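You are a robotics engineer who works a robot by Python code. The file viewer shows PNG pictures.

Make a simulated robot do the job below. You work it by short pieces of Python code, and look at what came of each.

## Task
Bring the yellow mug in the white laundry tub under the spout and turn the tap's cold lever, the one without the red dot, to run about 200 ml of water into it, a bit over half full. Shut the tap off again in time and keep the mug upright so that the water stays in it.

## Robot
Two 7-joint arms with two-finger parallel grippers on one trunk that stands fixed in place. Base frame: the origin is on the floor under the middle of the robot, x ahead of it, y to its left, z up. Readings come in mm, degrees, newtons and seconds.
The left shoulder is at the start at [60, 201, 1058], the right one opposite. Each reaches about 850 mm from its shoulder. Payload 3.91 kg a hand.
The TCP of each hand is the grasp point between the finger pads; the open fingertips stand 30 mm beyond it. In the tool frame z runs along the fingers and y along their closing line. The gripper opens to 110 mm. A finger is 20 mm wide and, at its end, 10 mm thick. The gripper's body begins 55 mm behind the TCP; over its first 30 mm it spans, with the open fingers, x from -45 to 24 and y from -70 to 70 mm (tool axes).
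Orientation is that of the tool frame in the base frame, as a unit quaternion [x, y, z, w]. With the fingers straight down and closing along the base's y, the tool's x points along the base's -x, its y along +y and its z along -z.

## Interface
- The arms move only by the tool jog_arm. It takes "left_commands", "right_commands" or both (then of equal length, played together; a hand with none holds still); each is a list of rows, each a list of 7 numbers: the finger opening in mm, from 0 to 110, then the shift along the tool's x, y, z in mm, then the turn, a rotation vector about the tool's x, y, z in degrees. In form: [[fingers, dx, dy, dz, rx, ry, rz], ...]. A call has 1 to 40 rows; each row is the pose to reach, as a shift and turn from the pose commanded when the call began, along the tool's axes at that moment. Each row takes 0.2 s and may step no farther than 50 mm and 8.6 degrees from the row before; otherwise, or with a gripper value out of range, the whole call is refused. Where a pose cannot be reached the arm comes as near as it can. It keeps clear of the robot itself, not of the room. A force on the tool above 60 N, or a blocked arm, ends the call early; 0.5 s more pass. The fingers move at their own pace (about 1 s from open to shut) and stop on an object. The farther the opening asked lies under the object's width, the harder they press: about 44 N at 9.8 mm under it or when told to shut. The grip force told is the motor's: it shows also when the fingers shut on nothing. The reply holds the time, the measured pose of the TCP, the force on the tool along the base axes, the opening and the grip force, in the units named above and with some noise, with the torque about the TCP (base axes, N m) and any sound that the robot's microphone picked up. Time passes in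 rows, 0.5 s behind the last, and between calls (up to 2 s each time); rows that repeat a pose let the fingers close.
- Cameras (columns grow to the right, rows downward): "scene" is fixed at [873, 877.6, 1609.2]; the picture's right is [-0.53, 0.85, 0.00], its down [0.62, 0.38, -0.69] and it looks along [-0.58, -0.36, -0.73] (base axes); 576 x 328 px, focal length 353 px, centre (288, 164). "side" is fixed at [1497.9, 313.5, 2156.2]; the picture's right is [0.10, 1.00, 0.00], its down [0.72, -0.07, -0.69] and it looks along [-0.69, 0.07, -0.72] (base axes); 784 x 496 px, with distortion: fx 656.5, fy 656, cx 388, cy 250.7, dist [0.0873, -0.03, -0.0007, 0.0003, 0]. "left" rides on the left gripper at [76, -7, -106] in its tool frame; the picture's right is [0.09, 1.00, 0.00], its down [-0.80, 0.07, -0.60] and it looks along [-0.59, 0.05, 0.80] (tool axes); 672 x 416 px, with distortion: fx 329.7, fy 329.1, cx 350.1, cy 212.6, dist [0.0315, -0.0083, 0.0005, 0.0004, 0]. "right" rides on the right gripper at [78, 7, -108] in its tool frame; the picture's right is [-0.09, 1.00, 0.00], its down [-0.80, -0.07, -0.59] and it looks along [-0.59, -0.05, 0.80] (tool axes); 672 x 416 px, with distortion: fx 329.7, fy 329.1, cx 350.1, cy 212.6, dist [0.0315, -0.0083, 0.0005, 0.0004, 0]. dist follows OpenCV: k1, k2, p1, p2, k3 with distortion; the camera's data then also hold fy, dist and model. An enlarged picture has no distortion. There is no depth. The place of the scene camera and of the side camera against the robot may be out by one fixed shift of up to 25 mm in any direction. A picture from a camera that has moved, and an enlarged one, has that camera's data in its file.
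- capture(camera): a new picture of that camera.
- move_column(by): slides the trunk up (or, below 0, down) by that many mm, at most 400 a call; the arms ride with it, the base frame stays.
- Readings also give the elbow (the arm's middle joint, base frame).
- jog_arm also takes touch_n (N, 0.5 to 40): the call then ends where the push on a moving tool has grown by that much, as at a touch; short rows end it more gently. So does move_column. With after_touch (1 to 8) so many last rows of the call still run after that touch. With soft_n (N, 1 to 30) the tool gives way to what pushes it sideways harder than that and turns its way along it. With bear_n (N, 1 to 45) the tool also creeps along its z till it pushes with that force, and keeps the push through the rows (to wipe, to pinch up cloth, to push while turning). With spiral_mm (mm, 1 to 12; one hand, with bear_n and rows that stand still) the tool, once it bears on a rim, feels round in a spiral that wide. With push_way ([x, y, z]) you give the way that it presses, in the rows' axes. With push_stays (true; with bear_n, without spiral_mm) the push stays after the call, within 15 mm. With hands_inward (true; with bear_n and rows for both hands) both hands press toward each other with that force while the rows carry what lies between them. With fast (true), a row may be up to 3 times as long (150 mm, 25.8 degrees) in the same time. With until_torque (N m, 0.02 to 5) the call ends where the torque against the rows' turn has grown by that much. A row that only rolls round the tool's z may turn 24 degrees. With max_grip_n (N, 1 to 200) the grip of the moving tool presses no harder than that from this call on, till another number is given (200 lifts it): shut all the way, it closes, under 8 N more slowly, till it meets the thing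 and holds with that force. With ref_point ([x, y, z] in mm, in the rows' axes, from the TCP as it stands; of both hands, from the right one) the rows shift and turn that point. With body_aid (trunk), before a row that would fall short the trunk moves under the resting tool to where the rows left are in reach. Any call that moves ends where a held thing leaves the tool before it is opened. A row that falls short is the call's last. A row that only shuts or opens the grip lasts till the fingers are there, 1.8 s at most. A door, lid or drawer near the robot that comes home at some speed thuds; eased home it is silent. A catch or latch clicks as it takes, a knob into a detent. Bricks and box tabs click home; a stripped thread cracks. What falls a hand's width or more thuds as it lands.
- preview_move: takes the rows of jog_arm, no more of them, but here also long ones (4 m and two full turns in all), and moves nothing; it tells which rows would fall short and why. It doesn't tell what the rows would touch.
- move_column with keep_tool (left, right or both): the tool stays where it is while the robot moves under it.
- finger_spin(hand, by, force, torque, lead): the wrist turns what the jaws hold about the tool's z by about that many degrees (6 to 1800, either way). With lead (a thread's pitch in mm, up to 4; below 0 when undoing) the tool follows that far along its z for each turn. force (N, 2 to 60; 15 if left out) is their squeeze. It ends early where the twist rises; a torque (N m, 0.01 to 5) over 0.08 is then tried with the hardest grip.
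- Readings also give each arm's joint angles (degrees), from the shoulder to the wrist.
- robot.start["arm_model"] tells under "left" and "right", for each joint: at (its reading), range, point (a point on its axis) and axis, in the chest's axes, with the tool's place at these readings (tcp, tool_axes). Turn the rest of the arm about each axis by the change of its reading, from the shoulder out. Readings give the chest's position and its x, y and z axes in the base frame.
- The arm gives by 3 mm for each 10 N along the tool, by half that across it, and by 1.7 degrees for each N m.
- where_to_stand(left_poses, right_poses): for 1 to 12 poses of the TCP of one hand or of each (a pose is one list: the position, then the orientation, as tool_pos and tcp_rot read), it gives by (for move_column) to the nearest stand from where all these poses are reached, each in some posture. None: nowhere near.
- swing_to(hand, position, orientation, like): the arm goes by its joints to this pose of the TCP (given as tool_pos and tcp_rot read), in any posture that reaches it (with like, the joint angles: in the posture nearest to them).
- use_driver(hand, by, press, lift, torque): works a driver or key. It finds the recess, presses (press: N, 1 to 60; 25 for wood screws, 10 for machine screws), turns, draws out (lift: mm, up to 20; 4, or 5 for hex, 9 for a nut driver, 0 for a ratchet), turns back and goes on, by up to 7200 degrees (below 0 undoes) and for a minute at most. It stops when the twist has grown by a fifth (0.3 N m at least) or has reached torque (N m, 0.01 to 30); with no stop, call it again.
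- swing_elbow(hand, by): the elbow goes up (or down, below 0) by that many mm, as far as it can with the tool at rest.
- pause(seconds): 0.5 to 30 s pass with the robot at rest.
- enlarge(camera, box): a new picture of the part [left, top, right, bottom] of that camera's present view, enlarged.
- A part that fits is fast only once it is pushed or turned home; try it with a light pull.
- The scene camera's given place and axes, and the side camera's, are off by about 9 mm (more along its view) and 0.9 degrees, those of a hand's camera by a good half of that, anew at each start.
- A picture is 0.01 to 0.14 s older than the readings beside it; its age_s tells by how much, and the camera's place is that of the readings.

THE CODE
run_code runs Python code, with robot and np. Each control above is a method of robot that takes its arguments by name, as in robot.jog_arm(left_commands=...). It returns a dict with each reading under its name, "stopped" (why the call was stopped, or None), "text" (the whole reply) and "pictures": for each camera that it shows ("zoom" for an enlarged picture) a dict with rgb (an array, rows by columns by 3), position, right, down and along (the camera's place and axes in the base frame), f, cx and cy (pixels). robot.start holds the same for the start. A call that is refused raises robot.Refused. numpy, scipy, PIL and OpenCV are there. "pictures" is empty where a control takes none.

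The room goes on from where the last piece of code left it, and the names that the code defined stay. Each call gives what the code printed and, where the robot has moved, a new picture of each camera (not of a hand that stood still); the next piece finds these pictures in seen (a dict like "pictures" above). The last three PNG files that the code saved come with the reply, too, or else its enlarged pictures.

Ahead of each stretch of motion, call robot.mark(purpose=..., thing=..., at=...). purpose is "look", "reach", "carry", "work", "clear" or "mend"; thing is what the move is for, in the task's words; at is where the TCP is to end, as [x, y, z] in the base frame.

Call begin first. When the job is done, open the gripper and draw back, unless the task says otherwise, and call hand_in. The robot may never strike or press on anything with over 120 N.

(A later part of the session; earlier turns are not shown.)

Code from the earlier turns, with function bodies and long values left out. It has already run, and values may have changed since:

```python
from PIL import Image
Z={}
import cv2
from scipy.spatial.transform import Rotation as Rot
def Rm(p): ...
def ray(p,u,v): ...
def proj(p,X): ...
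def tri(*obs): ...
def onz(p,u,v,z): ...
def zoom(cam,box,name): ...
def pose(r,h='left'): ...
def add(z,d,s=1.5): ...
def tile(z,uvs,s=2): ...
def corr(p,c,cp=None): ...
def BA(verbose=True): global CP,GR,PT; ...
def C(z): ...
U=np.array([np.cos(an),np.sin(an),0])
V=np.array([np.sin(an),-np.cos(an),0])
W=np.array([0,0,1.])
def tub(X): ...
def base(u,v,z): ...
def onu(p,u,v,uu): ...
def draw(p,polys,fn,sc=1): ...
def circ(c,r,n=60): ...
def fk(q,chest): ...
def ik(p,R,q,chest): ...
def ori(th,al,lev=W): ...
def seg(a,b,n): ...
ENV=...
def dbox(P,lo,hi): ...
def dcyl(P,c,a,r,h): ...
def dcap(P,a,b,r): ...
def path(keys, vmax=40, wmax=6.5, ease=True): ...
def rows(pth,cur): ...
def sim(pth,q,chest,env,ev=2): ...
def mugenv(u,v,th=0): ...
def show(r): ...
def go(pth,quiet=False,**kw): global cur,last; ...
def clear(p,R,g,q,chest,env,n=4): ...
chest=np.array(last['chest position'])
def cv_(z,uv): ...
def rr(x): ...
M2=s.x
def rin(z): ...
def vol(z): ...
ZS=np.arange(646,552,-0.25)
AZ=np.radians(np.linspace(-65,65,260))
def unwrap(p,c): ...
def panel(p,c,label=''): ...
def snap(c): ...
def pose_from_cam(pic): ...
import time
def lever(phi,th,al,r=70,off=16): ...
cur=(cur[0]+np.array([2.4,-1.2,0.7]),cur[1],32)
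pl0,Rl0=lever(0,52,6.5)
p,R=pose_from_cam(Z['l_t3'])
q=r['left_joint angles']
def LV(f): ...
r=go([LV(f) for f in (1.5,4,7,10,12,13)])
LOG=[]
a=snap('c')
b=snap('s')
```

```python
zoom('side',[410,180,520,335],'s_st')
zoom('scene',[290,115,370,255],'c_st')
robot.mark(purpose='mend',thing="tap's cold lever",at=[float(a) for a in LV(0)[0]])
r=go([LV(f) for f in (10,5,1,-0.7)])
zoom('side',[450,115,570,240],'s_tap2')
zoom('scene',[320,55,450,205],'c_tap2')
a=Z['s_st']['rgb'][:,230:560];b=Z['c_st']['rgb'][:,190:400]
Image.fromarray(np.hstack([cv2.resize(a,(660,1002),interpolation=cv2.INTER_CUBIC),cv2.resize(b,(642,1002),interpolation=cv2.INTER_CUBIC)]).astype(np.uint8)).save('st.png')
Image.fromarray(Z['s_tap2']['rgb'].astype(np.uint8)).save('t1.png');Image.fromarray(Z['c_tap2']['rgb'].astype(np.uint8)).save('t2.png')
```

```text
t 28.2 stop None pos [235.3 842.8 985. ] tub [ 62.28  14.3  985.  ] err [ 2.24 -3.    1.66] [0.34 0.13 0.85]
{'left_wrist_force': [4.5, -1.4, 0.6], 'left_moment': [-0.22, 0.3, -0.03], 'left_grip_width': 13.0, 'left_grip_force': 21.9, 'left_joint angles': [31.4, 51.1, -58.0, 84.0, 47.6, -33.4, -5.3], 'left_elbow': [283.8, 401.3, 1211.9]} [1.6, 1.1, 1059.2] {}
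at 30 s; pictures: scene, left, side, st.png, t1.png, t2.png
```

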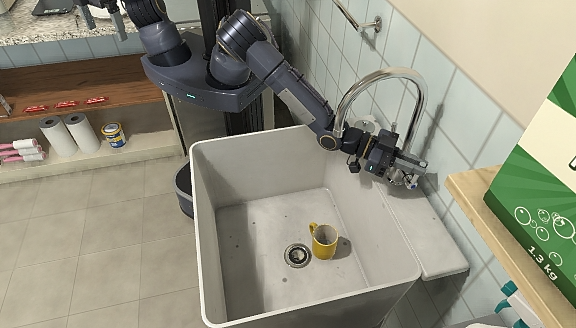

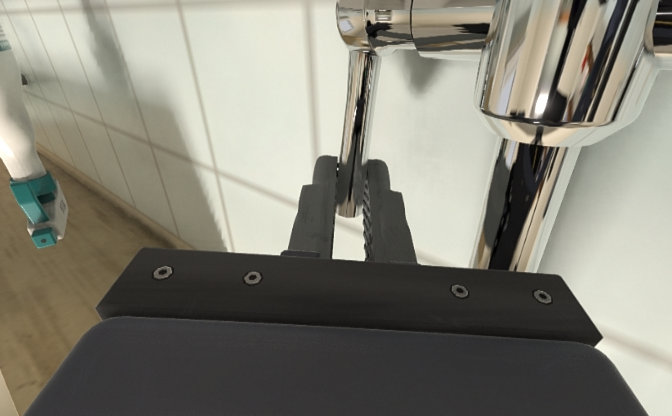

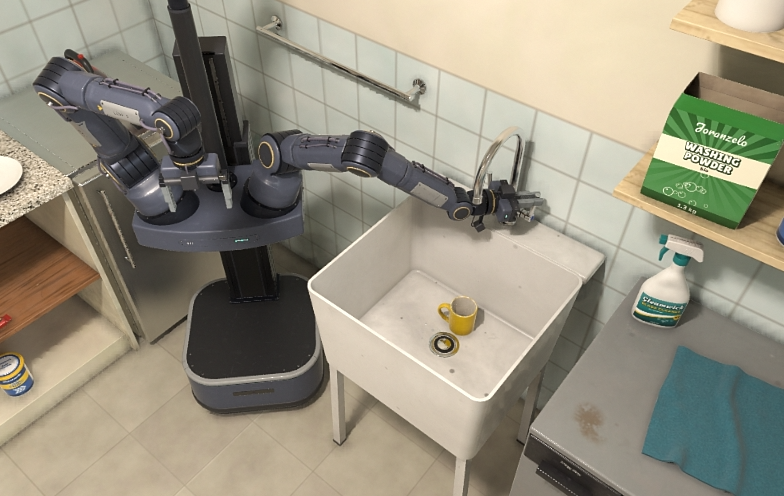

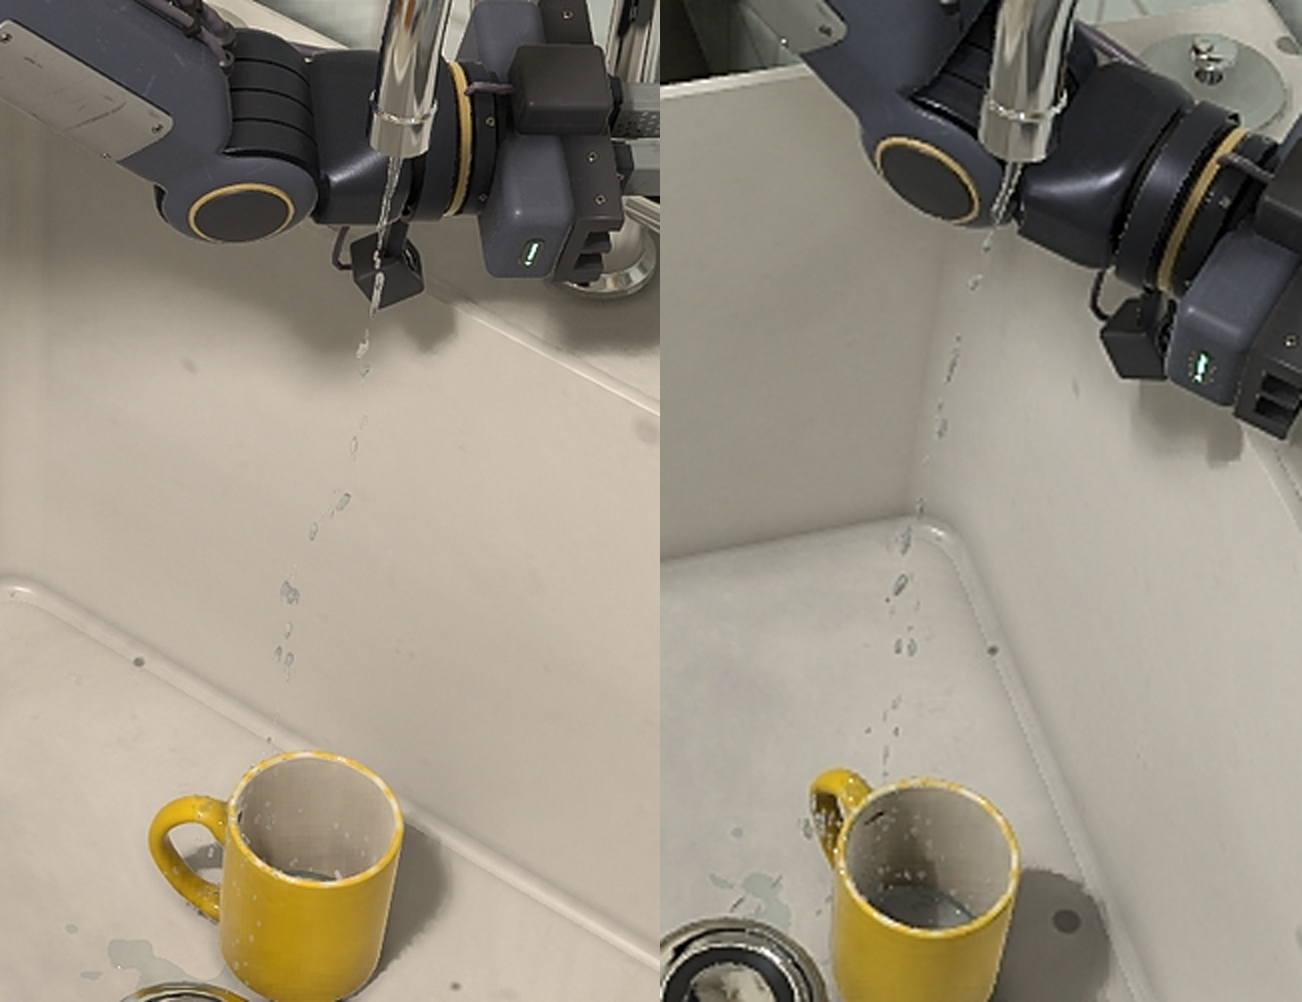

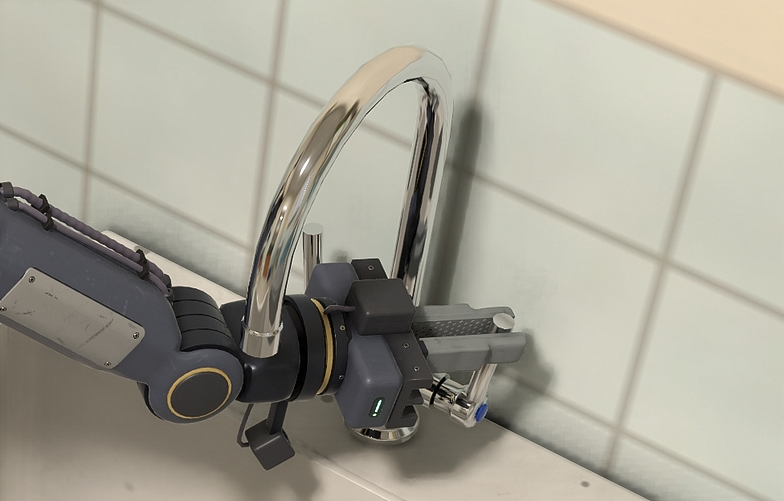

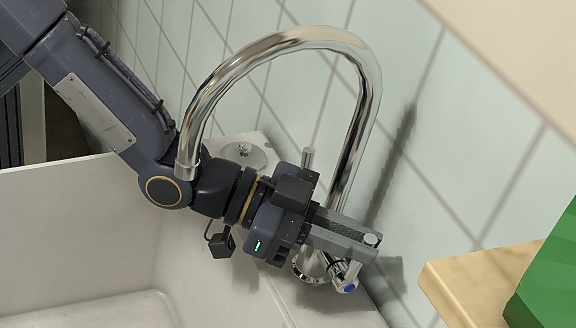

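```python
out=[]
for z,x0,x1 in(('s_st',230,560),('c_st',190,400)):
    sc=1002/Z[z]['rgb'].shape[0]
    im=cv2.resize(np.ascontiguousarray(Z[z]['rgb'][:,x0:x1]).astype(np.uint8),None,fx=sc,fy=sc,interpolation=cv2.INTER_CUBIC)
    for zz in range(1050,640,-50):
        uv=(proj(C(z),base(-.8,188.6,zz))[0]-[x0,0]+.5)*sc-.5
        cv2.circle(im,tuple(np.round(uv).astype(int)),2,(255,0,0),-1);cv2.putText(im,str(zz),(int(uv[0])+25,int(uv[1])),0,.4,(255,0,0),1)
    out.append(im)
Image.fromarray(np.hstack(out)).save('st.png')
a=snap('c');b=snap('s');LOG.append((31,a,b))
Image.fromarray(np.hstack([panel(b,'s'),panel(a,'c'),panel(Z['s_m'],'s','empty'),panel(Z['c_m'],'c','empty')])).save('lv.png')
zoom('side',[410,180,520,350],'s_st2')
zoom('scene',[280,115,370,265],'c_st2')
a=Z['s_st2']['rgb'][:,230:560];b=Z['c_st2']['rgb'][:,190:400]
Image.fromarray(np.hstack([cv2.resize(a,(660,1002),interpolation=cv2.INTER_CUBIC),cv2.resize(b,(642,1002),interpolation=cv2.INTER_CUBIC)]).astype(np.uint8)).save('st2.png')
print(tub(tri((C('s_tap2'),504,321),(C('c_tap2'),370,239))[0]),tub(tri((C('s_tap'),504,320),(C('c_tap'),371,238))[0]))
```

```text
[ 74.97   1.07 997.97] [ 74.07  -0.51 997.72]
at 30 s; pictures: st.png, lv.png, st2.png
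```

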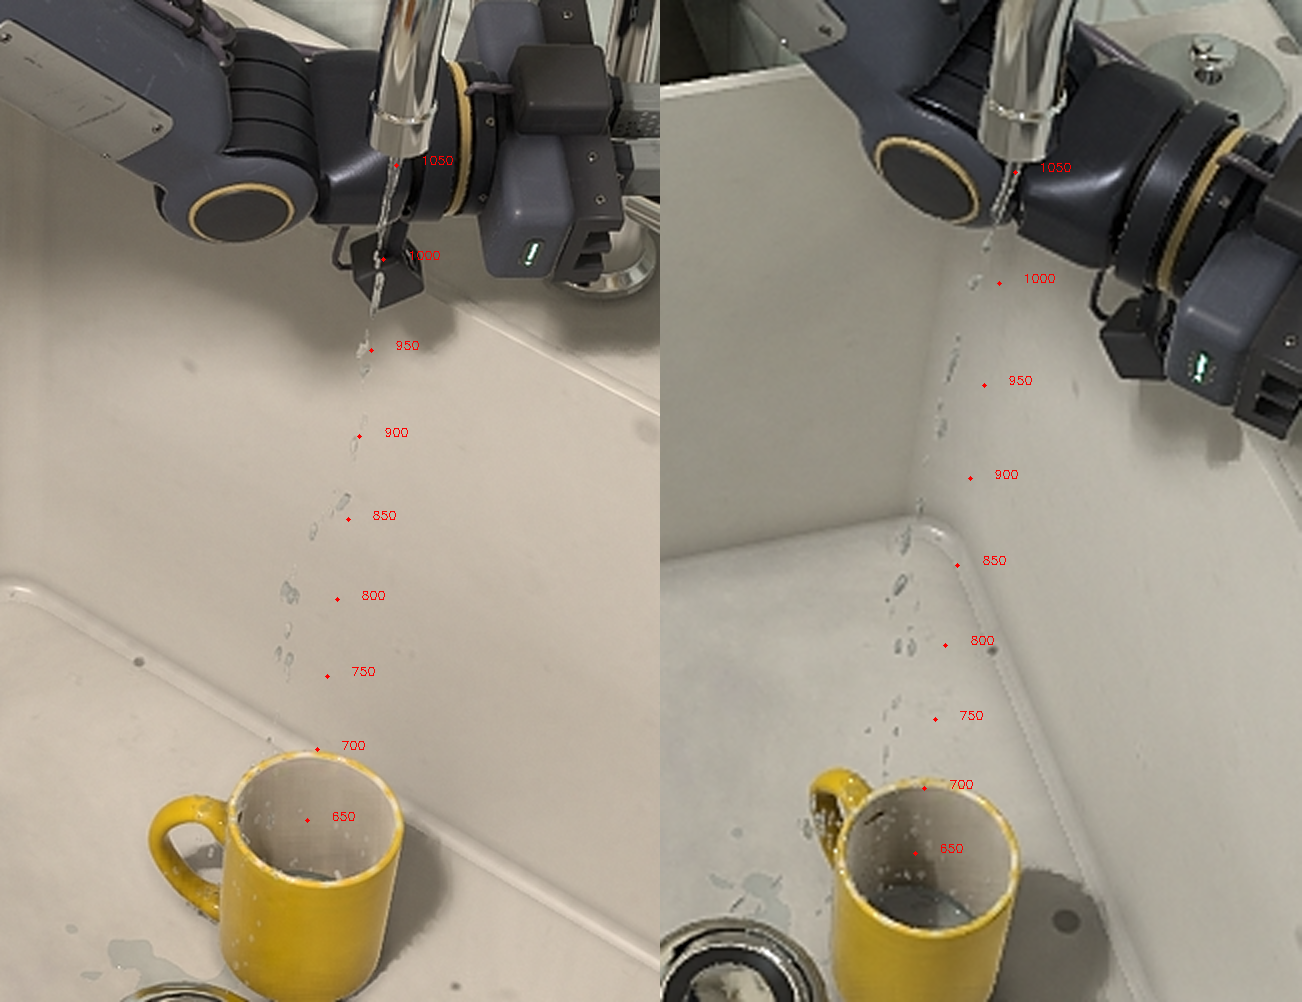

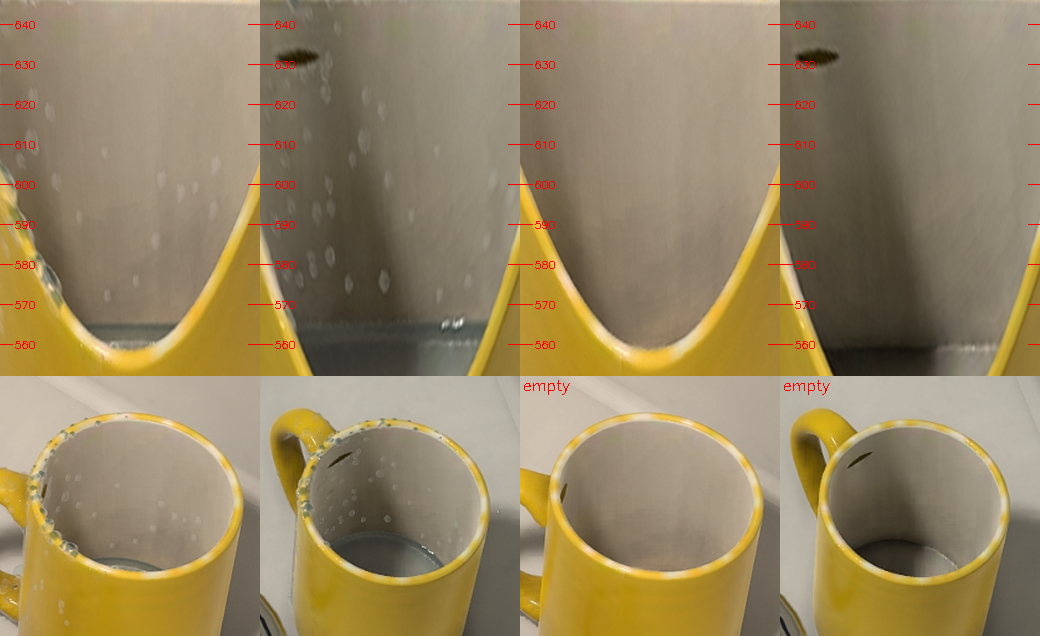

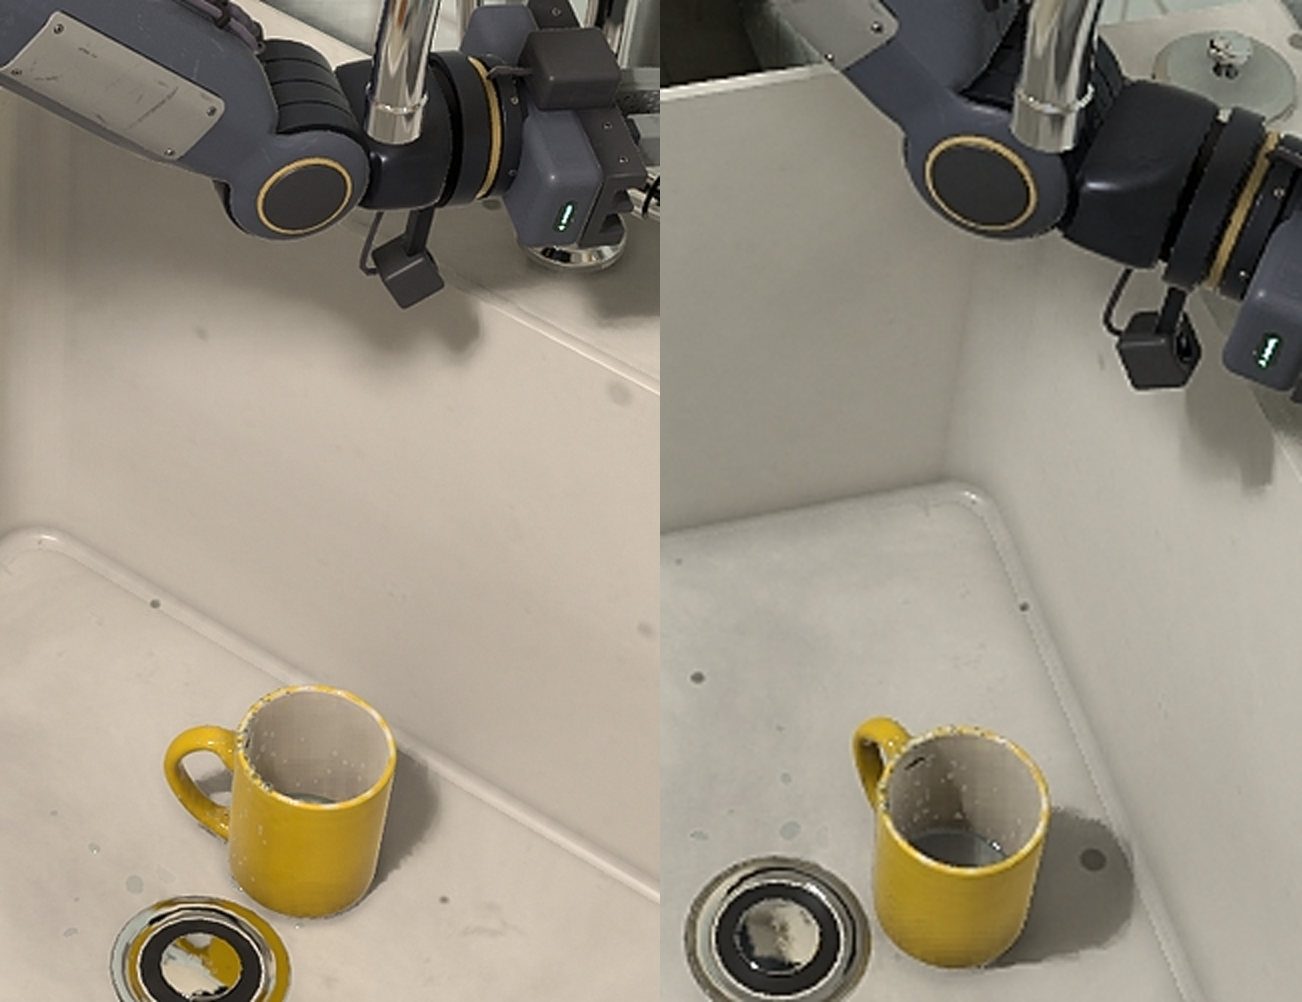

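```python
t_,a,b=LOG[0]
def up(im,k): return cv2.resize(np.ascontiguousarray(im).astype(np.uint8),None,fx=k,fy=k,interpolation=cv2.INTER_CUBIC)
A=up(a['rgb'][:,120:420],2.5);B=up(b['rgb'][:410,140:560],2)
Image.fromarray(np.hstack([B,A])).save('f1.png')
t_,a,b=LOG[1]
A=up(a['rgb'][:,120:420],2.5);B=up(b['rgb'][:410,140:560],2)
Image.fromarray(np.hstack([B,A])).save('f2.png')
A=up(Z['c_st']['rgb'][148:328,215:325],5);B=up(Z['s_st']['rgb'][201:501,270:470],3)
Image.fromarray(np.hstack([B,A])).save('f3.png')
```

```text
at 30 s; pictures: f1.png, f2.png, f3.png
```

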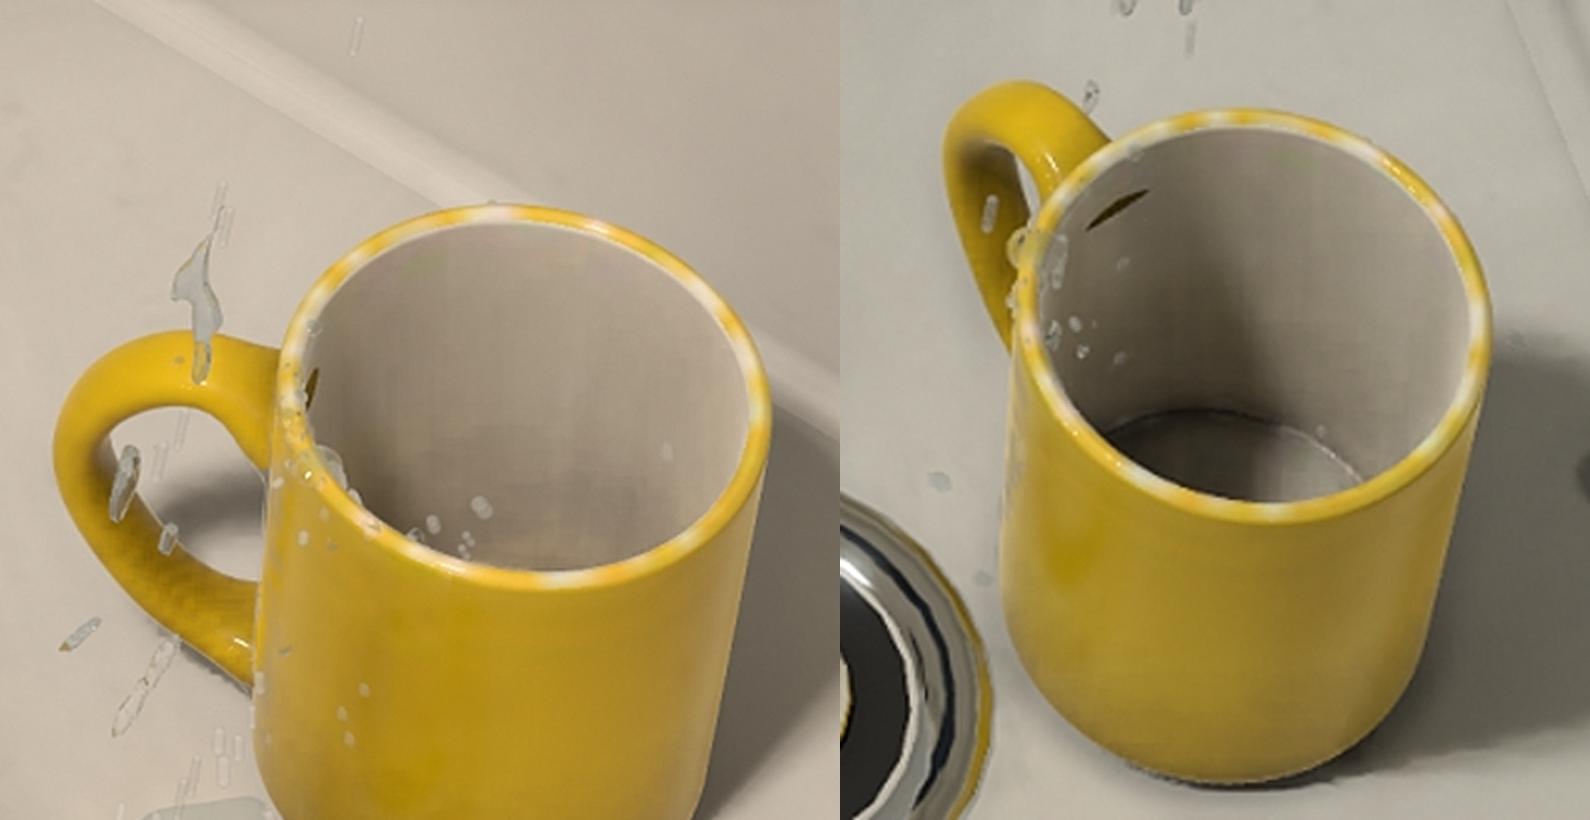

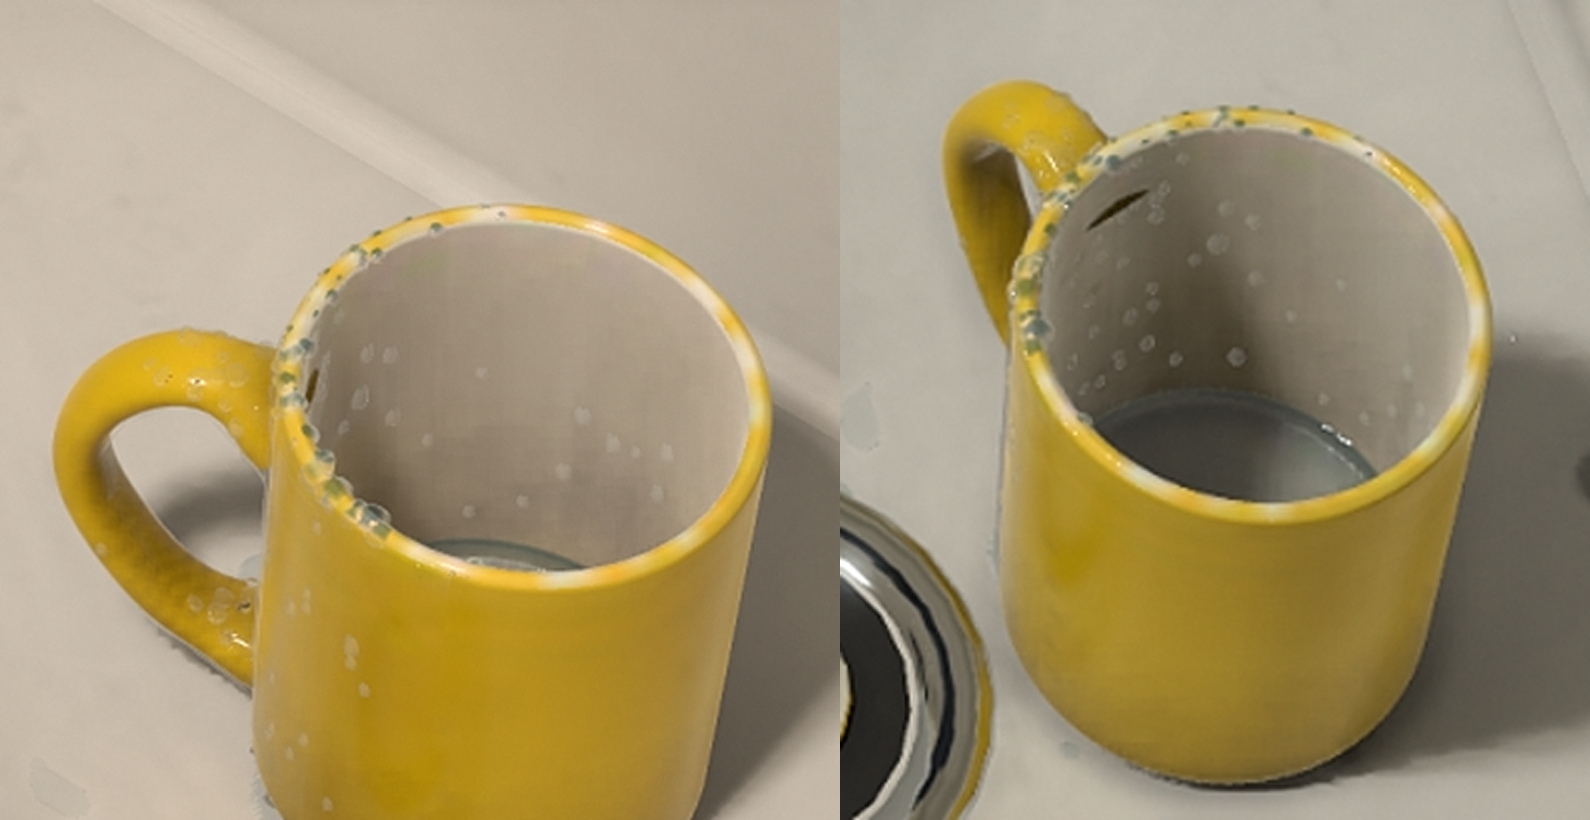

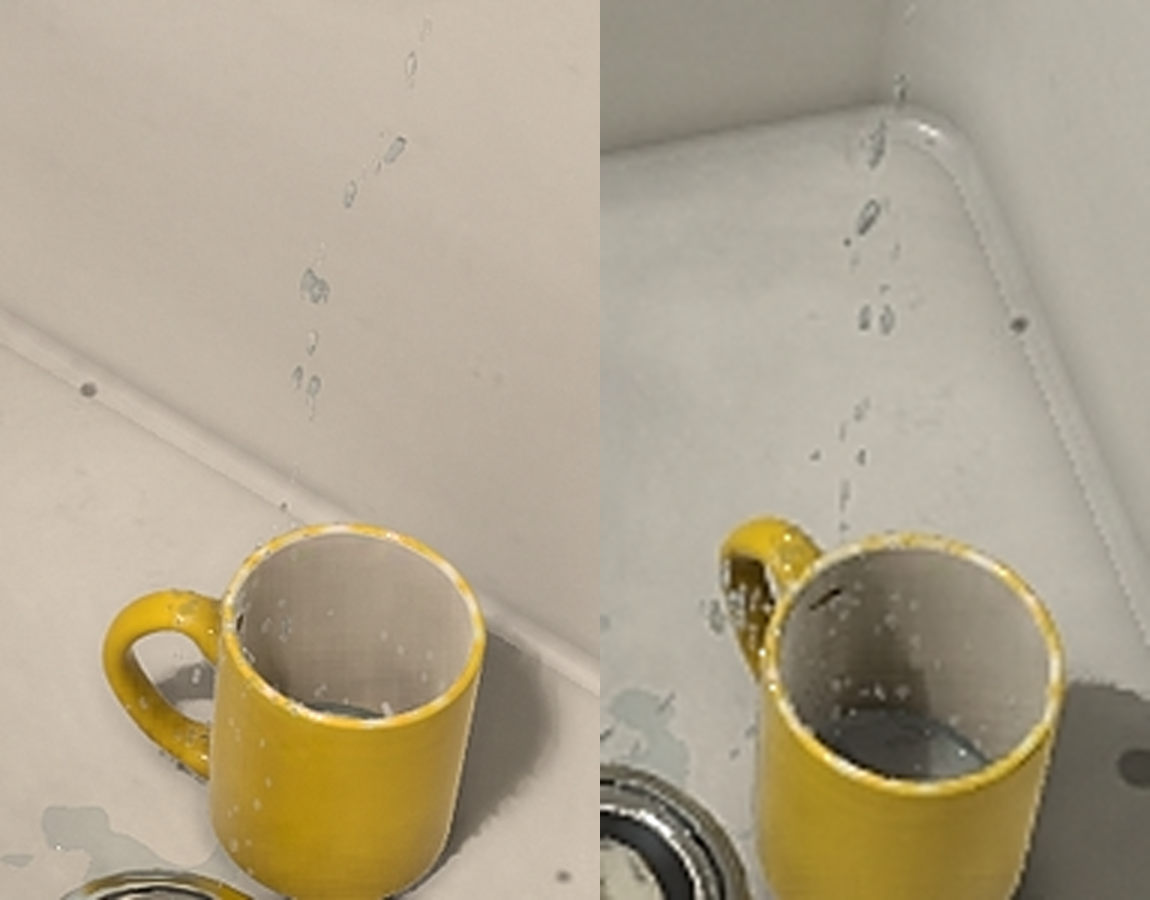

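```python
print(last['pictures'].keys())
def mkmap(p,c):
    p=corr(p,c);d=M2[:2]-p['position'][:2];a0=np.arctan2(d[1],d[0])
    zz,aa=np.meshgrid(ZS,a0-AZ,indexing='ij');r_=rin(zz)
    X=np.stack([M2[0]+r_*np.cos(aa),M2[1]+r_*np.sin(aa),zz],-1).reshape(-1,3)
    Xc=(X-p['position'])@Rm(p).T;uv=(Xc[:,:2]/Xc[:,2:]*p['f']+[p['cx'],p['cy']]).reshape(*zz.shape,2).astype(np.float32)
    D=p['position']-X;Y=X+D*((646-X[:,2])/D[:,2])[:,None]
    vis=(np.linalg.norm(Y[:,:2]-M2[:2],axis=1)<34.3).reshape(zz.shape)
    return uv[::2,::3].copy(),vis[::2,::3]
MAP={c:mkmap(Z[c+'_m'],c) for c in 'sc'};ZZ=ZS[::2]
def uw(p,c):
    uv,vis=MAP[c];return np.log(cv2.remap(np.ascontiguousarray(p['rgb']).astype(np.uint8),uv,None,cv2.INTER_LINEAR).astype(float)+2)
REF={c:(uw(Z[c+'_m'],c)+uw(LOG[0][1 if c=='c' else 2],c))/2 for c in 'sc'}
def prof(p,c):
    d=uw(p,c)-REF[c];vis=MAP[c][1];ok=vis.sum(1)>=8
    F=np.stack([d[...,0],d[...,2]-d[...,0]],-1)
    P=np.array([np.median(F[i][vis[i]],0) for i in np.where(ok)[0]]);z=ZZ[ok]
    return z,P-np.median(P[z>630],0)
for c,p in(('c',LOG[1][1]),('s',LOG[1][2])):
    t0=time.time();z,P=prof(p,c);print(time.time()-t0,np.abs(P[z>570]).max(0))
    print(np.c_[z,P][z<569].T)
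def streampos(p):
    g=np.log(p['rgb'][:92,200:560].astype(np.float32).mean(2)+2)-np.log(Z['s_m']['rgb'][:92,200:560].astype(np.float32).mean(2)+2)
    g=np.abs(cv2.GaussianBlur(g-np.median(g),(0,0),.7));w=np.maximum(g-.04,0)
    if w.sum()<1e-3: return np.nan,0.
    a,b=proj(C('s_m'),[[*M2[:2],700],[*M2[:2],740]]);yy,xx=np.mgrid[:92,200:560]
    off=(xx-(a[0]+(yy-a[1])*(b[0]-a[0])/(b[1]-a[1])))/3.17
    return float((w*off).sum()/w.sum()),float(w.sum())
print(streampos(LOG[0][2]),streampos(LOG[1][2]))
```

```text
dict_keys([])
0.008447885513305664 [0.01 0.01]
[[568.5  568.   567.5  567.   566.5  566.   565.5  565.   564.5  564.   563.5  563.   562.5  562.   561.5  561.   560.5  560.   559.5  559.   558.5  558.
  557.5  557.   556.5  556.   555.5  555.   554.5  554.   553.5  553.   552.5 ]
 [ -0.01  -0.01  -0.01  -0.01  -0.01  -0.01   0.03   0.06   0.07   0.03   0.05   0.09   0.11   0.15   0.18   0.2    0.17   0.17   0.27   0.41   0.52   0.54
    0.49   0.46   0.43   0.42   0.44   0.39   0.36   0.36   0.34   0.32   0.3 ]
 [  0.     0.01   0.01   0.03   0.05   0.09   0.15   0.18   0.21   0.23   0.25   0.25   0.25   0.23   0.23   0.21   0.19   0.18   0.19   0.23   0.25   0.23
    0.21   0.19   0.19   0.2    0.2    0.2    0.21   0.2    0.19   0.19   0.19]]
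0.003924131393432617 [0.01 0.  ]
[[568.5  568.   567.5  567.   566.5  566.   565.5  565.   564.5  564.   563.5  563.   562.5  562.   561.5 ]
 [ -0.01  -0.01  -0.01  -0.02  -0.02  -0.02  -0.11  -0.27  -0.4   -0.4   -0.33  -0.27  -0.24  -0.21  -0.2 ]
 [  0.     0.     0.    -0.     0.     0.04   0.08   0.14   0.18   0.2    0.2    0.18   0.16   0.15   0.15]]
(-34.49589182173126, 0.02992912381887436) (nan, 0.0)
at 30 s; pictures: none, as the robot has not moved
```

```python
def level(p,c):
    z,P=prof(p,c);s=P[:,1]-0.075
    cs=np.cumsum(np.clip(s,-.075,.075)[::-1])[::-1]
    return float(z[np.argmax(cs)])
def lg(p): return cv2.GaussianBlur(np.log(p['rgb'].astype(np.float32)+2),(0,0),.8)
REF2=lg(LOG[1][2])
m=np.ones(REF2.shape[:2],np.uint8)
hull=cv2.convexHull(np.round(proj(C('s_m'),np.vstack([circ([*M2[:2],z],41) for z in (552,646,780)]))).astype(np.int32));cv2.fillConvexPoly(m,hull,0)
OUT=(m>0)&(REF2[...,0]-REF2[...,2]<.5)
a_,b_=proj(C('s_m'),[[*M2[:2],700],[*M2[:2],740]]);yy,xx=np.mgrid[:92,200:600]
OFF=(xx-(a_[0]+(yy-a_[1])*(b_[0]-a_[0])/(b_[1]-a_[1])))/3.17
def miss(p):
    d=lg(p)-REF2;br=d[...,2]-d[...,0];br=br-np.median(br[::4,::4])
    g=d[:92,200:600,0];w=np.maximum(np.maximum(np.abs(g-np.median(g)),br[:92,200:600])-.04,0)
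    return int(((br>.08)&OUT).sum()),round(float((w*OFF).sum()/(w.sum()+1e-6)),1),round(float(w.sum()),2)
t0=time.time();print(level(LOG[1][2],'s'),level(LOG[1][1],'c'),level(Z['s_m'],'s'),miss(LOG[0][2]),miss(Z['s_m']),time.time()-t0)
OPEN=(5,12.5,20,25);SHUT=(17.5,10,3,-1,-2.5)
seq=[cur]+[LV(f) for f in OPEN+SHUT]
print([round(float(np.degrees(Rot.from_matrix(a[1].T@b[1]).magnitude())),1) for a,b in zip(seq,seq[1:])])
print(np.linalg.norm(np.diff(np.vstack([np.zeros(7),rows([LV(f) for f in SHUT],LV(25))])[:,4:],axis=0),axis=1))
_=sim([(*LV(f)[:2],13) for f in OPEN+SHUT],last['left_joint angles'],chest,{**ENV,'stream':(seg((-.8,189,650),(-.8,189,1060),80),4)},1)
print(robot.preview_move(left_commands=rows(seq[1:],cur))['text'])
```

```text
565.5 566.0 561.5 (567, 0.0, 0.0) (341, 0.0, 0.0) 0.024369001388549805
[5.6, 8.1, 8.2, 5.7, 8.5, 8.0, 7.6, 3.7, 1.0]
[8.52 8.02 7.59 3.67 1.  ]
0 [ 62.  17. 983.] [ 32.  51. -57.  85.  40. -36.  -2.] [(11, 'riser', 'body'), (16, 'stream', 'wrist'), (27, 'body', 'body'), (32, 'wall', 'f+')]
1 [ 61.  25. 981.] [ 33.  50. -56.  88.  29. -41.   1.] [(14, 'riser', 'body'), (28, 'stream', 'wrist'), (29, 'body', 'body'), (31, 'tub', 'cam')]
2 [ 60.  33. 978.] [ 33.  51. -57.  90.  21. -45.   1.] [(16, 'riser', 'body'), (22, 'tub', 'cam'), (30, 'body', 'body'), (30, 'stream', 'body')]
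3 [ 60.  38. 976.] [ 34.  52. -58.  91.  17. -48.   1.] [(16, 'riser', 'body'), (16, 'tub', 'cam'), (27, 'stream', 'body'), (31, 'body', 'body')]
4 [ 60.  30. 979.] [ 33.  51. -57.  90.  23. -44.   1.] [(16, 'riser', 'body'), (25, 'tub', 'cam'), (30, 'body', 'body'), (33, 'stream', 'body')]
5 [ 61.  22. 982.] [ 33.  50. -56.  88.  32. -39.   1.] [(13, 'riser', 'body'), (25, 'stream', 'wrist'), (28, 'body', 'body'), (34, 'tub', 'cam')]
6 [ 62.  15. 983.] [ 32.  52. -57.  85.  43. -35.  -3.] [(11, 'riser', 'body'), (14, 'stream', 'wrist'), (26, 'body', 'body'), (29, 'outlet', 'wrist')]
7 [ 63.  10. 983.] [ 32.  52. -58.  83.  49. -33.  -5.] [(9, 'riser', 'body'), (10, 'stream', 'wrist'), (20, 'outlet', 'wrist'), (24, 'body', 'body')]
8 [ 63.   8. 983.] [ 32.  52. -58.  83.  50. -33.  -5.] [(8, 'riser', 'body'), (9, 'stream', 'wrist'), (19, 'outlet', 'wrist'), (23, 'body', 'body')]
every row is in reach
at 30 s; pictures: scene, side
```

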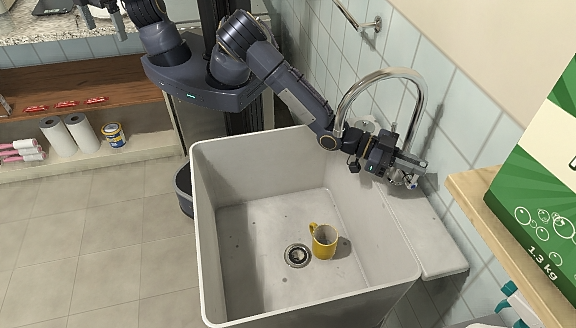

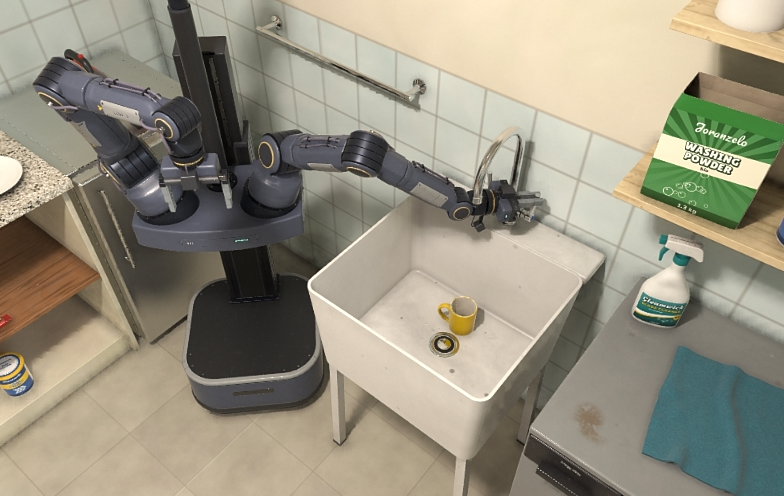

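```python
SHUT=(18,10.5,3.2,-1,-2.5)
shut_path=[LV(f) for f in SHUT]
V0=vol(565.5);RUN=[];why=''
robot.mark(purpose='work',thing="tap's cold lever",at=[float(a) for a in LV(25)[0]])
r1=go([LV(f) for f in OPEN],quiet=True)
try:
    if r1['stopped'] is None:
        for i in range(30):
            p=snap('s');z=level(p,'s');ms=miss(p);RUN.append((p,z,vol(z),ms))
            Vs=[a[2] for a in RUN]
            xs=np.r_[-1.3,np.arange(i+1)][-6:];ys=np.r_[V0,Vs][-6:]
            k,b=np.polyfit(xs,ys,1)
            if b+k*(i+3.25)>=200: why='level';break
            if i>=1 and ms[0]>4500: why='puddle';break
            if i>=1 and all(abs(a[3][1])>32 and a[3][2]>3 for a in RUN[-2:]): why='off';break
            if i>=2 and ys[-1]-ys[-4]<8: why='no rise';break
finally:
    if r1['stopped'] is not None:
        fs=np.arange(-2,26);f0=fs[np.argmin([np.linalg.norm(LV(f)[0]-cur[0]) for f in fs])]
        shut_path=[LV(f) for f in np.linspace(f0,-2.5,7)[1:]]
    robot.mark(purpose='work',thing="tap's cold lever",at=[float(a) for a in pl0])
    r2=go(shut_path)
print(why,r1['time'],r1['stopped'],r1['left_wrist_force'],r1['left_moment'])
for a in RUN: print(a[1:])
a=snap('c');b=snap('s');LOG.append((r2['time'],a,b))
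print('now',level(b,'s'),level(a,'c'),vol(level(b,'s')))
Image.fromarray(np.hstack([panel(b,'s'),panel(a,'c')])).save('lv.png')
ims=[a[0]['rgb'][:480,200:560] for a in RUN][:15]
while len(ims)%5: ims.append(ims[0]*0)
Image.fromarray(np.vstack([np.hstack(ims[j:j+5]) for j in range(0,len(ims),5)]).astype(np.uint8)).save('run.png')
```

```text
t 41.8 stop None pos [233.8 844.2 984.2] tub [ 62.21  12.25 984.2 ] err [ 2.2  -3.17  0.85] [-0.1  -0.22  1.45]
{'left_wrist_force': [2.5, -6.5, 1.8], 'left_moment': [-0.04, 0.54, -0.06], 'left_grip_width': 13.0, 'left_grip_force': 23.1, 'left_joint angles': [31.5, 51.5, -58.1, 83.5, 49.3, -33.2, -6.1], 'left_elbow': [284.0, 404.4, 1208.6]} [2.2, 1.0, 1057.4] {}
level 31.6 None [-3.5, -1.8, 1.7] [0.17, -0.54, 0.03]
(569.5, 40.48099572349615, (361, -3.8, 19.1))
(570.5, 44.229864119921, (351, -3.1, 6.72))
(573.5, 55.53307685218933, (357, -3.0, 18.66))
(574.0, 57.42544320242797, (362, -3.1, 16.55))
(577.5, 70.7371945433671, (356, -3.0, 19.68))
(580.0, 80.31700447104288, (349, -3.1, 19.3))
(579.5, 78.39603052600424, (356, -2.8, 17.78))
(583.0, 91.89171272896536, (356, -2.7, 19.83))
(587.0, 107.43976563249396, (327, -3.1, 17.59))
(587.0, 107.43976563249396, (346, -2.4, 10.25))
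(591.5, 124.98485766136966, (347, -2.4, 10.2))
(593.5, 132.79769943767656, (334, -2.4, 10.29))
(594.5, 136.70660563283704, (340, -2.4, 10.37))
(598.5, 152.36528069894422, (356, -2.4, 10.2))
(599.0, 154.32580075884147, (330, -2.4, 10.39))
(601.5, 164.13449471810873, (344, -2.6, 15.33))
(604.0, 173.9539210754144, (353, -3.7, 18.66))
now 609.5 610.5 195.60779553534692
at 43 s; pictures: scene, side, lv.png, run.png
```

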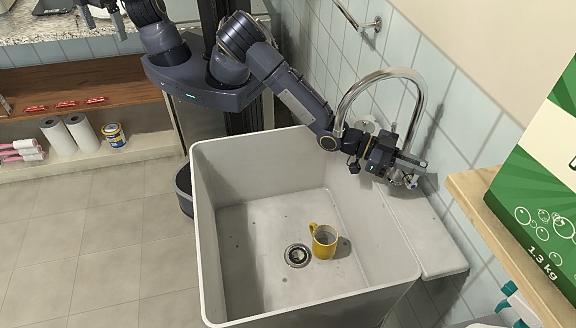

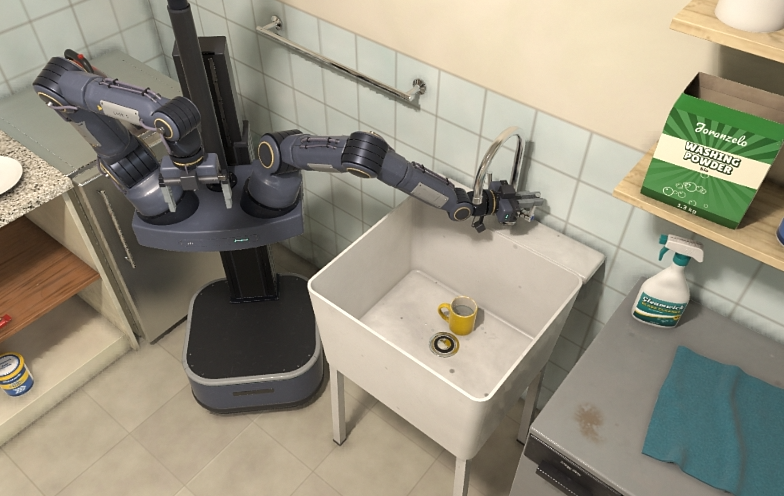

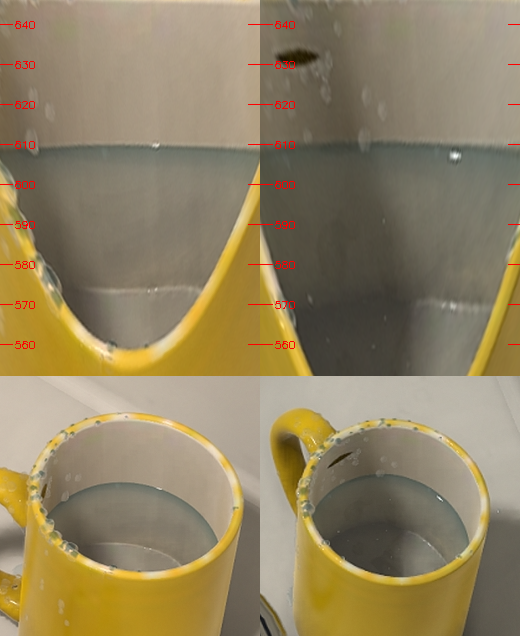

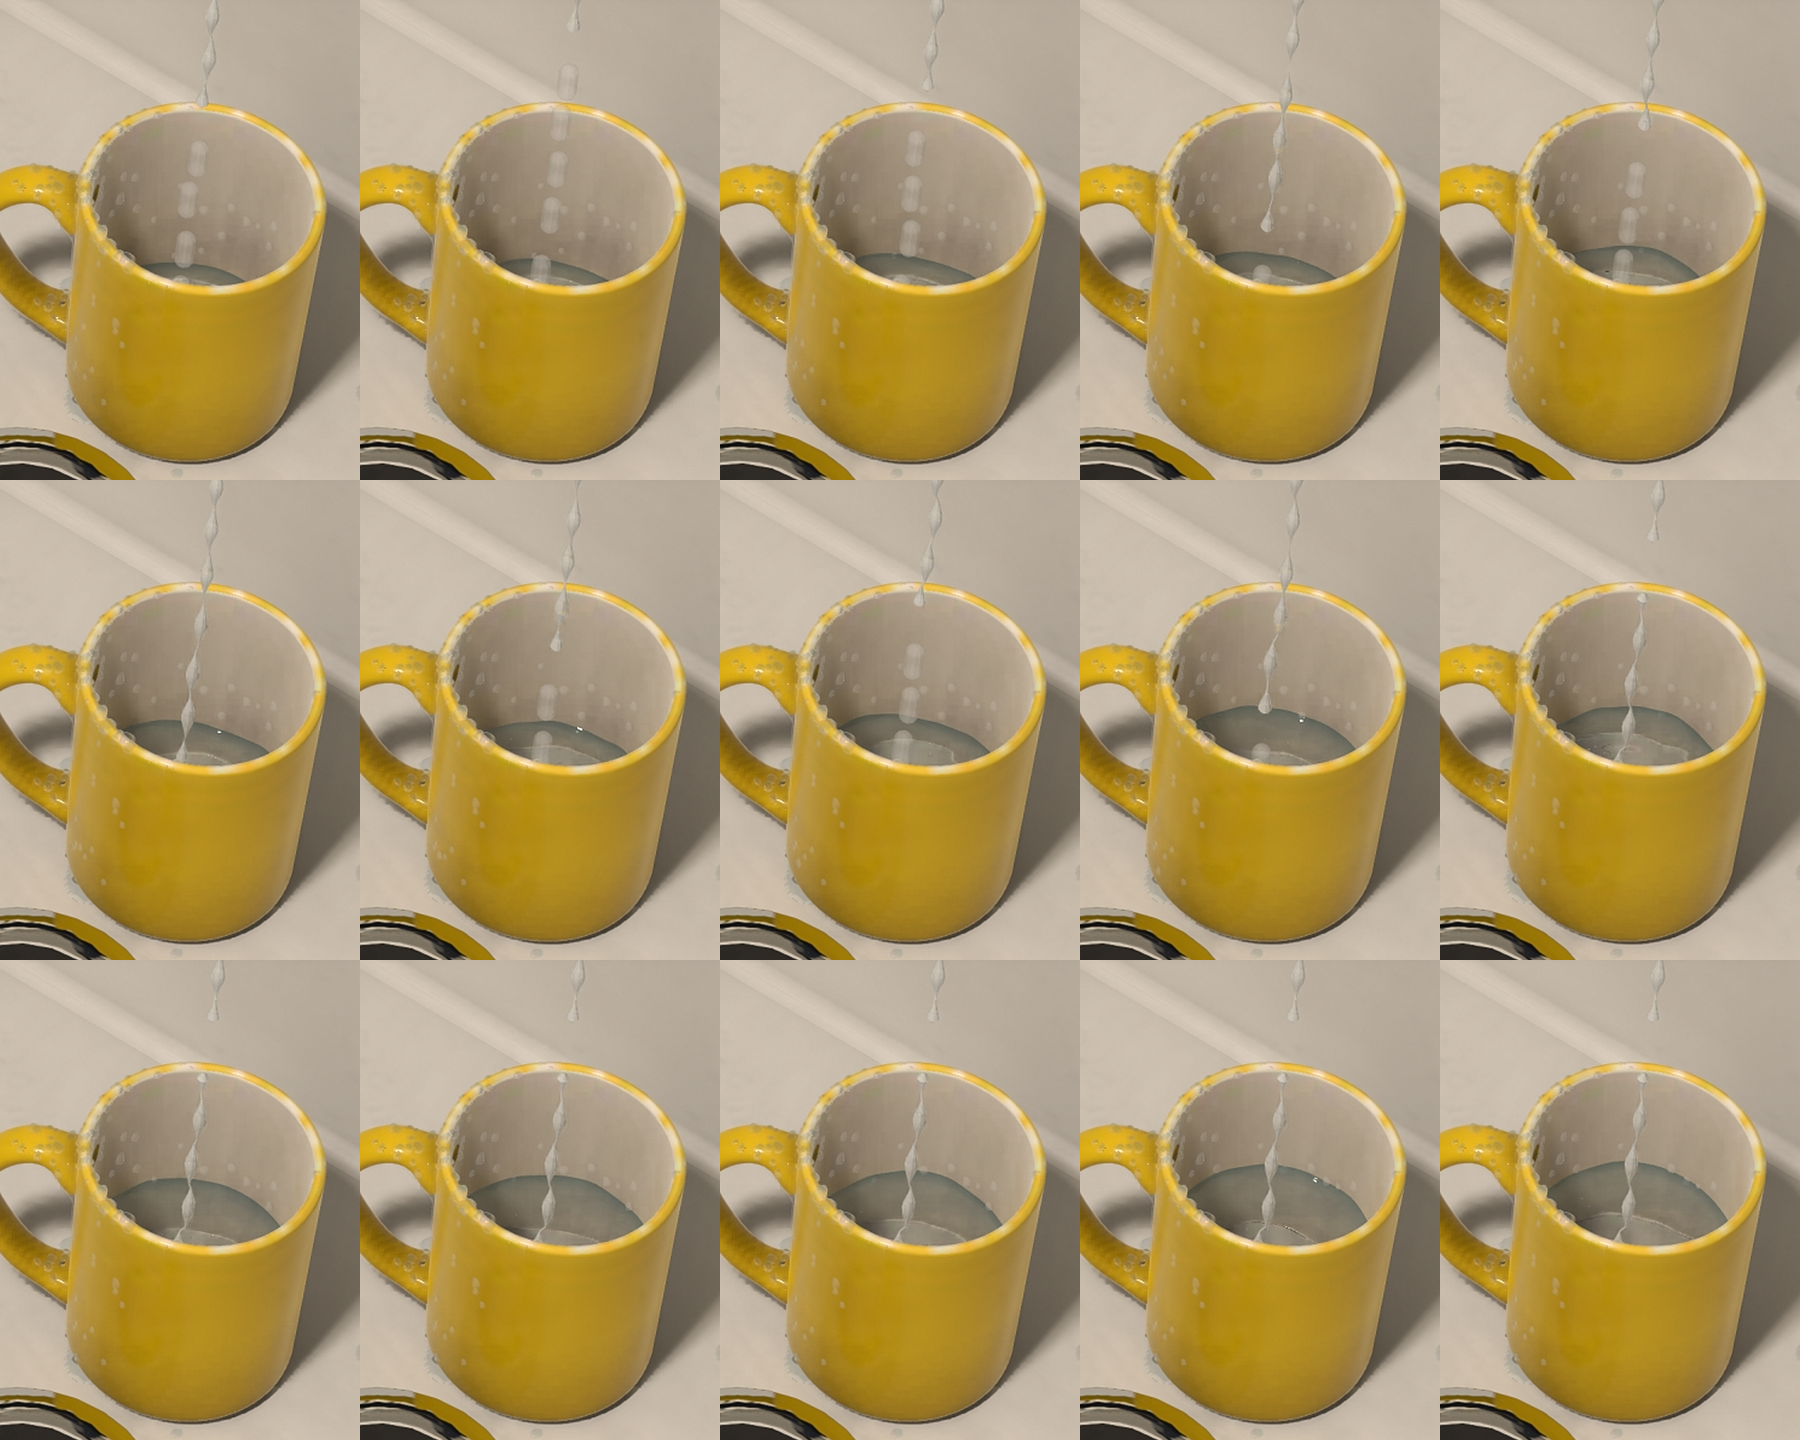

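```python
zoom('side',[465,160,555,235],'s_lev2')
zoom('scene',[375,145,435,195],'c_lev2')
A=np.hstack([Z[k]['rgb'][180:340,500:660] for k in('s_lev','s_lev2')]);B=np.hstack([Z[k]['rgb'][60:220,320:480] for k in('c_lev','c_lev2')])
im=up(np.vstack([A,B]),3)
for x,y in[(78,54),(238,54),(86,225),(246,225)]: cv2.drawMarker(im,(3*x+1,3*y+1),(255,0,0),cv2.MARKER_CROSS,14,1)
Image.fromarray(im).save('cmp.png')
pb=pl0-85*Rl0[:,2]-8*W
pe=base(-70,215,975)
p7=path([(pl0,Rl0,32),(pb,Rl0,32),(pe,ori(40,10),70)],30)
_=sim(p7,last['left_joint angles'],chest,ENV,1)
print(robot.preview_move(left_commands=rows(p7,cur))['text'])
```

```text
0 [ 57.  18. 984.] [ 31.  51. -58.  85.  48. -35.  -5.] [(13, 'riser', 'f+'), (24, 'outlet', 'wrist'), (27, 'wall', 'f+'), (30, 'body', 'body')]
1 [ 45.  33. 984.] [ 28.  50. -58.  89.  48. -37.  -5.] [(12, 'riser', 'f+'), (30, 'body', 'f+'), (34, 'outlet', 'wrist'), (42, 'wall', 'f+')]
2 [ 29.  53. 985.] [ 24.  49. -58.  95.  48. -40.  -4.] [(12, 'riser', 'f+'), (28, 'body', 'f+'), (41, 'outlet', 'body'), (49, 'valves', 'f+')]
3 [ 13.  74. 985.] [ 20.  48. -59.  99.  49. -43.  -5.] [(21, 'riser', 'f+'), (33, 'body', 'f+'), (37, 'outlet', 'box'), (56, 'valves', 'f+')]
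4 [ -1.  96. 985.] [ 16.  47. -59. 104.  50. -45.  -4.] [(37, 'outlet', 'box'), (41, 'riser', 'f+'), (47, 'body', 'f+'), (67, 'valves', 'f+')]
5 [-15. 117. 984.] [ 13.  46. -59. 108.  50. -48.  -4.] [(39, 'outlet', 'box'), (64, 'riser', 'f+'), (66, 'body', 'f+'), (76, 'arc', 'box')]
6 [-29. 139. 983.] [ 10.  44. -58. 113.  49. -50.  -2.] [(46, 'outlet', 'box'), (81, 'arc', 'box'), (87, 'body', 'f+'), (87, 'riser', 'f+')]
7 [-42. 161. 981.] [  7.  43. -58. 117.  47. -53.  -0.] [(61, 'outlet', 'box'), (92, 'arc', 'box'), (108, 'body', 'f+'), (108, 'hot', 'f+')]
8 [-54. 184. 979.] [  4.  42. -57. 121.  46. -55.   2.] [(76, 'outlet', 'f-'), (105, 'tub', 'cam'), (107, 'arc', 'box'), (125, 'hot', 'f+')]
9 [-63. 201. 977.] [  2.  41. -56. 124.  45. -57.   3.] [(81, 'outlet', 'f-'), (94, 'tub', 'cam'), (121, 'arc', 'box'), (138, 'hot', 'f+')]
10 [-68. 211. 975.] [  1.  41. -56. 126.  44. -58.   4.] [(86, 'outlet', 'f-'), (87, 'tub', 'cam'), (128, 'arc', 'f-'), (146, 'hot', 'f+')]
11 [-70. 215. 975.] [  0.  41. -55. 126.  44. -59.   5.] [(85, 'tub', 'cam'), (88, 'outlet', 'f-'), (130, 'arc', 'f-'), (150, 'hot', 'f+')]
every row is in reach
at 44 s; pictures: scene, side, cmp.png
```

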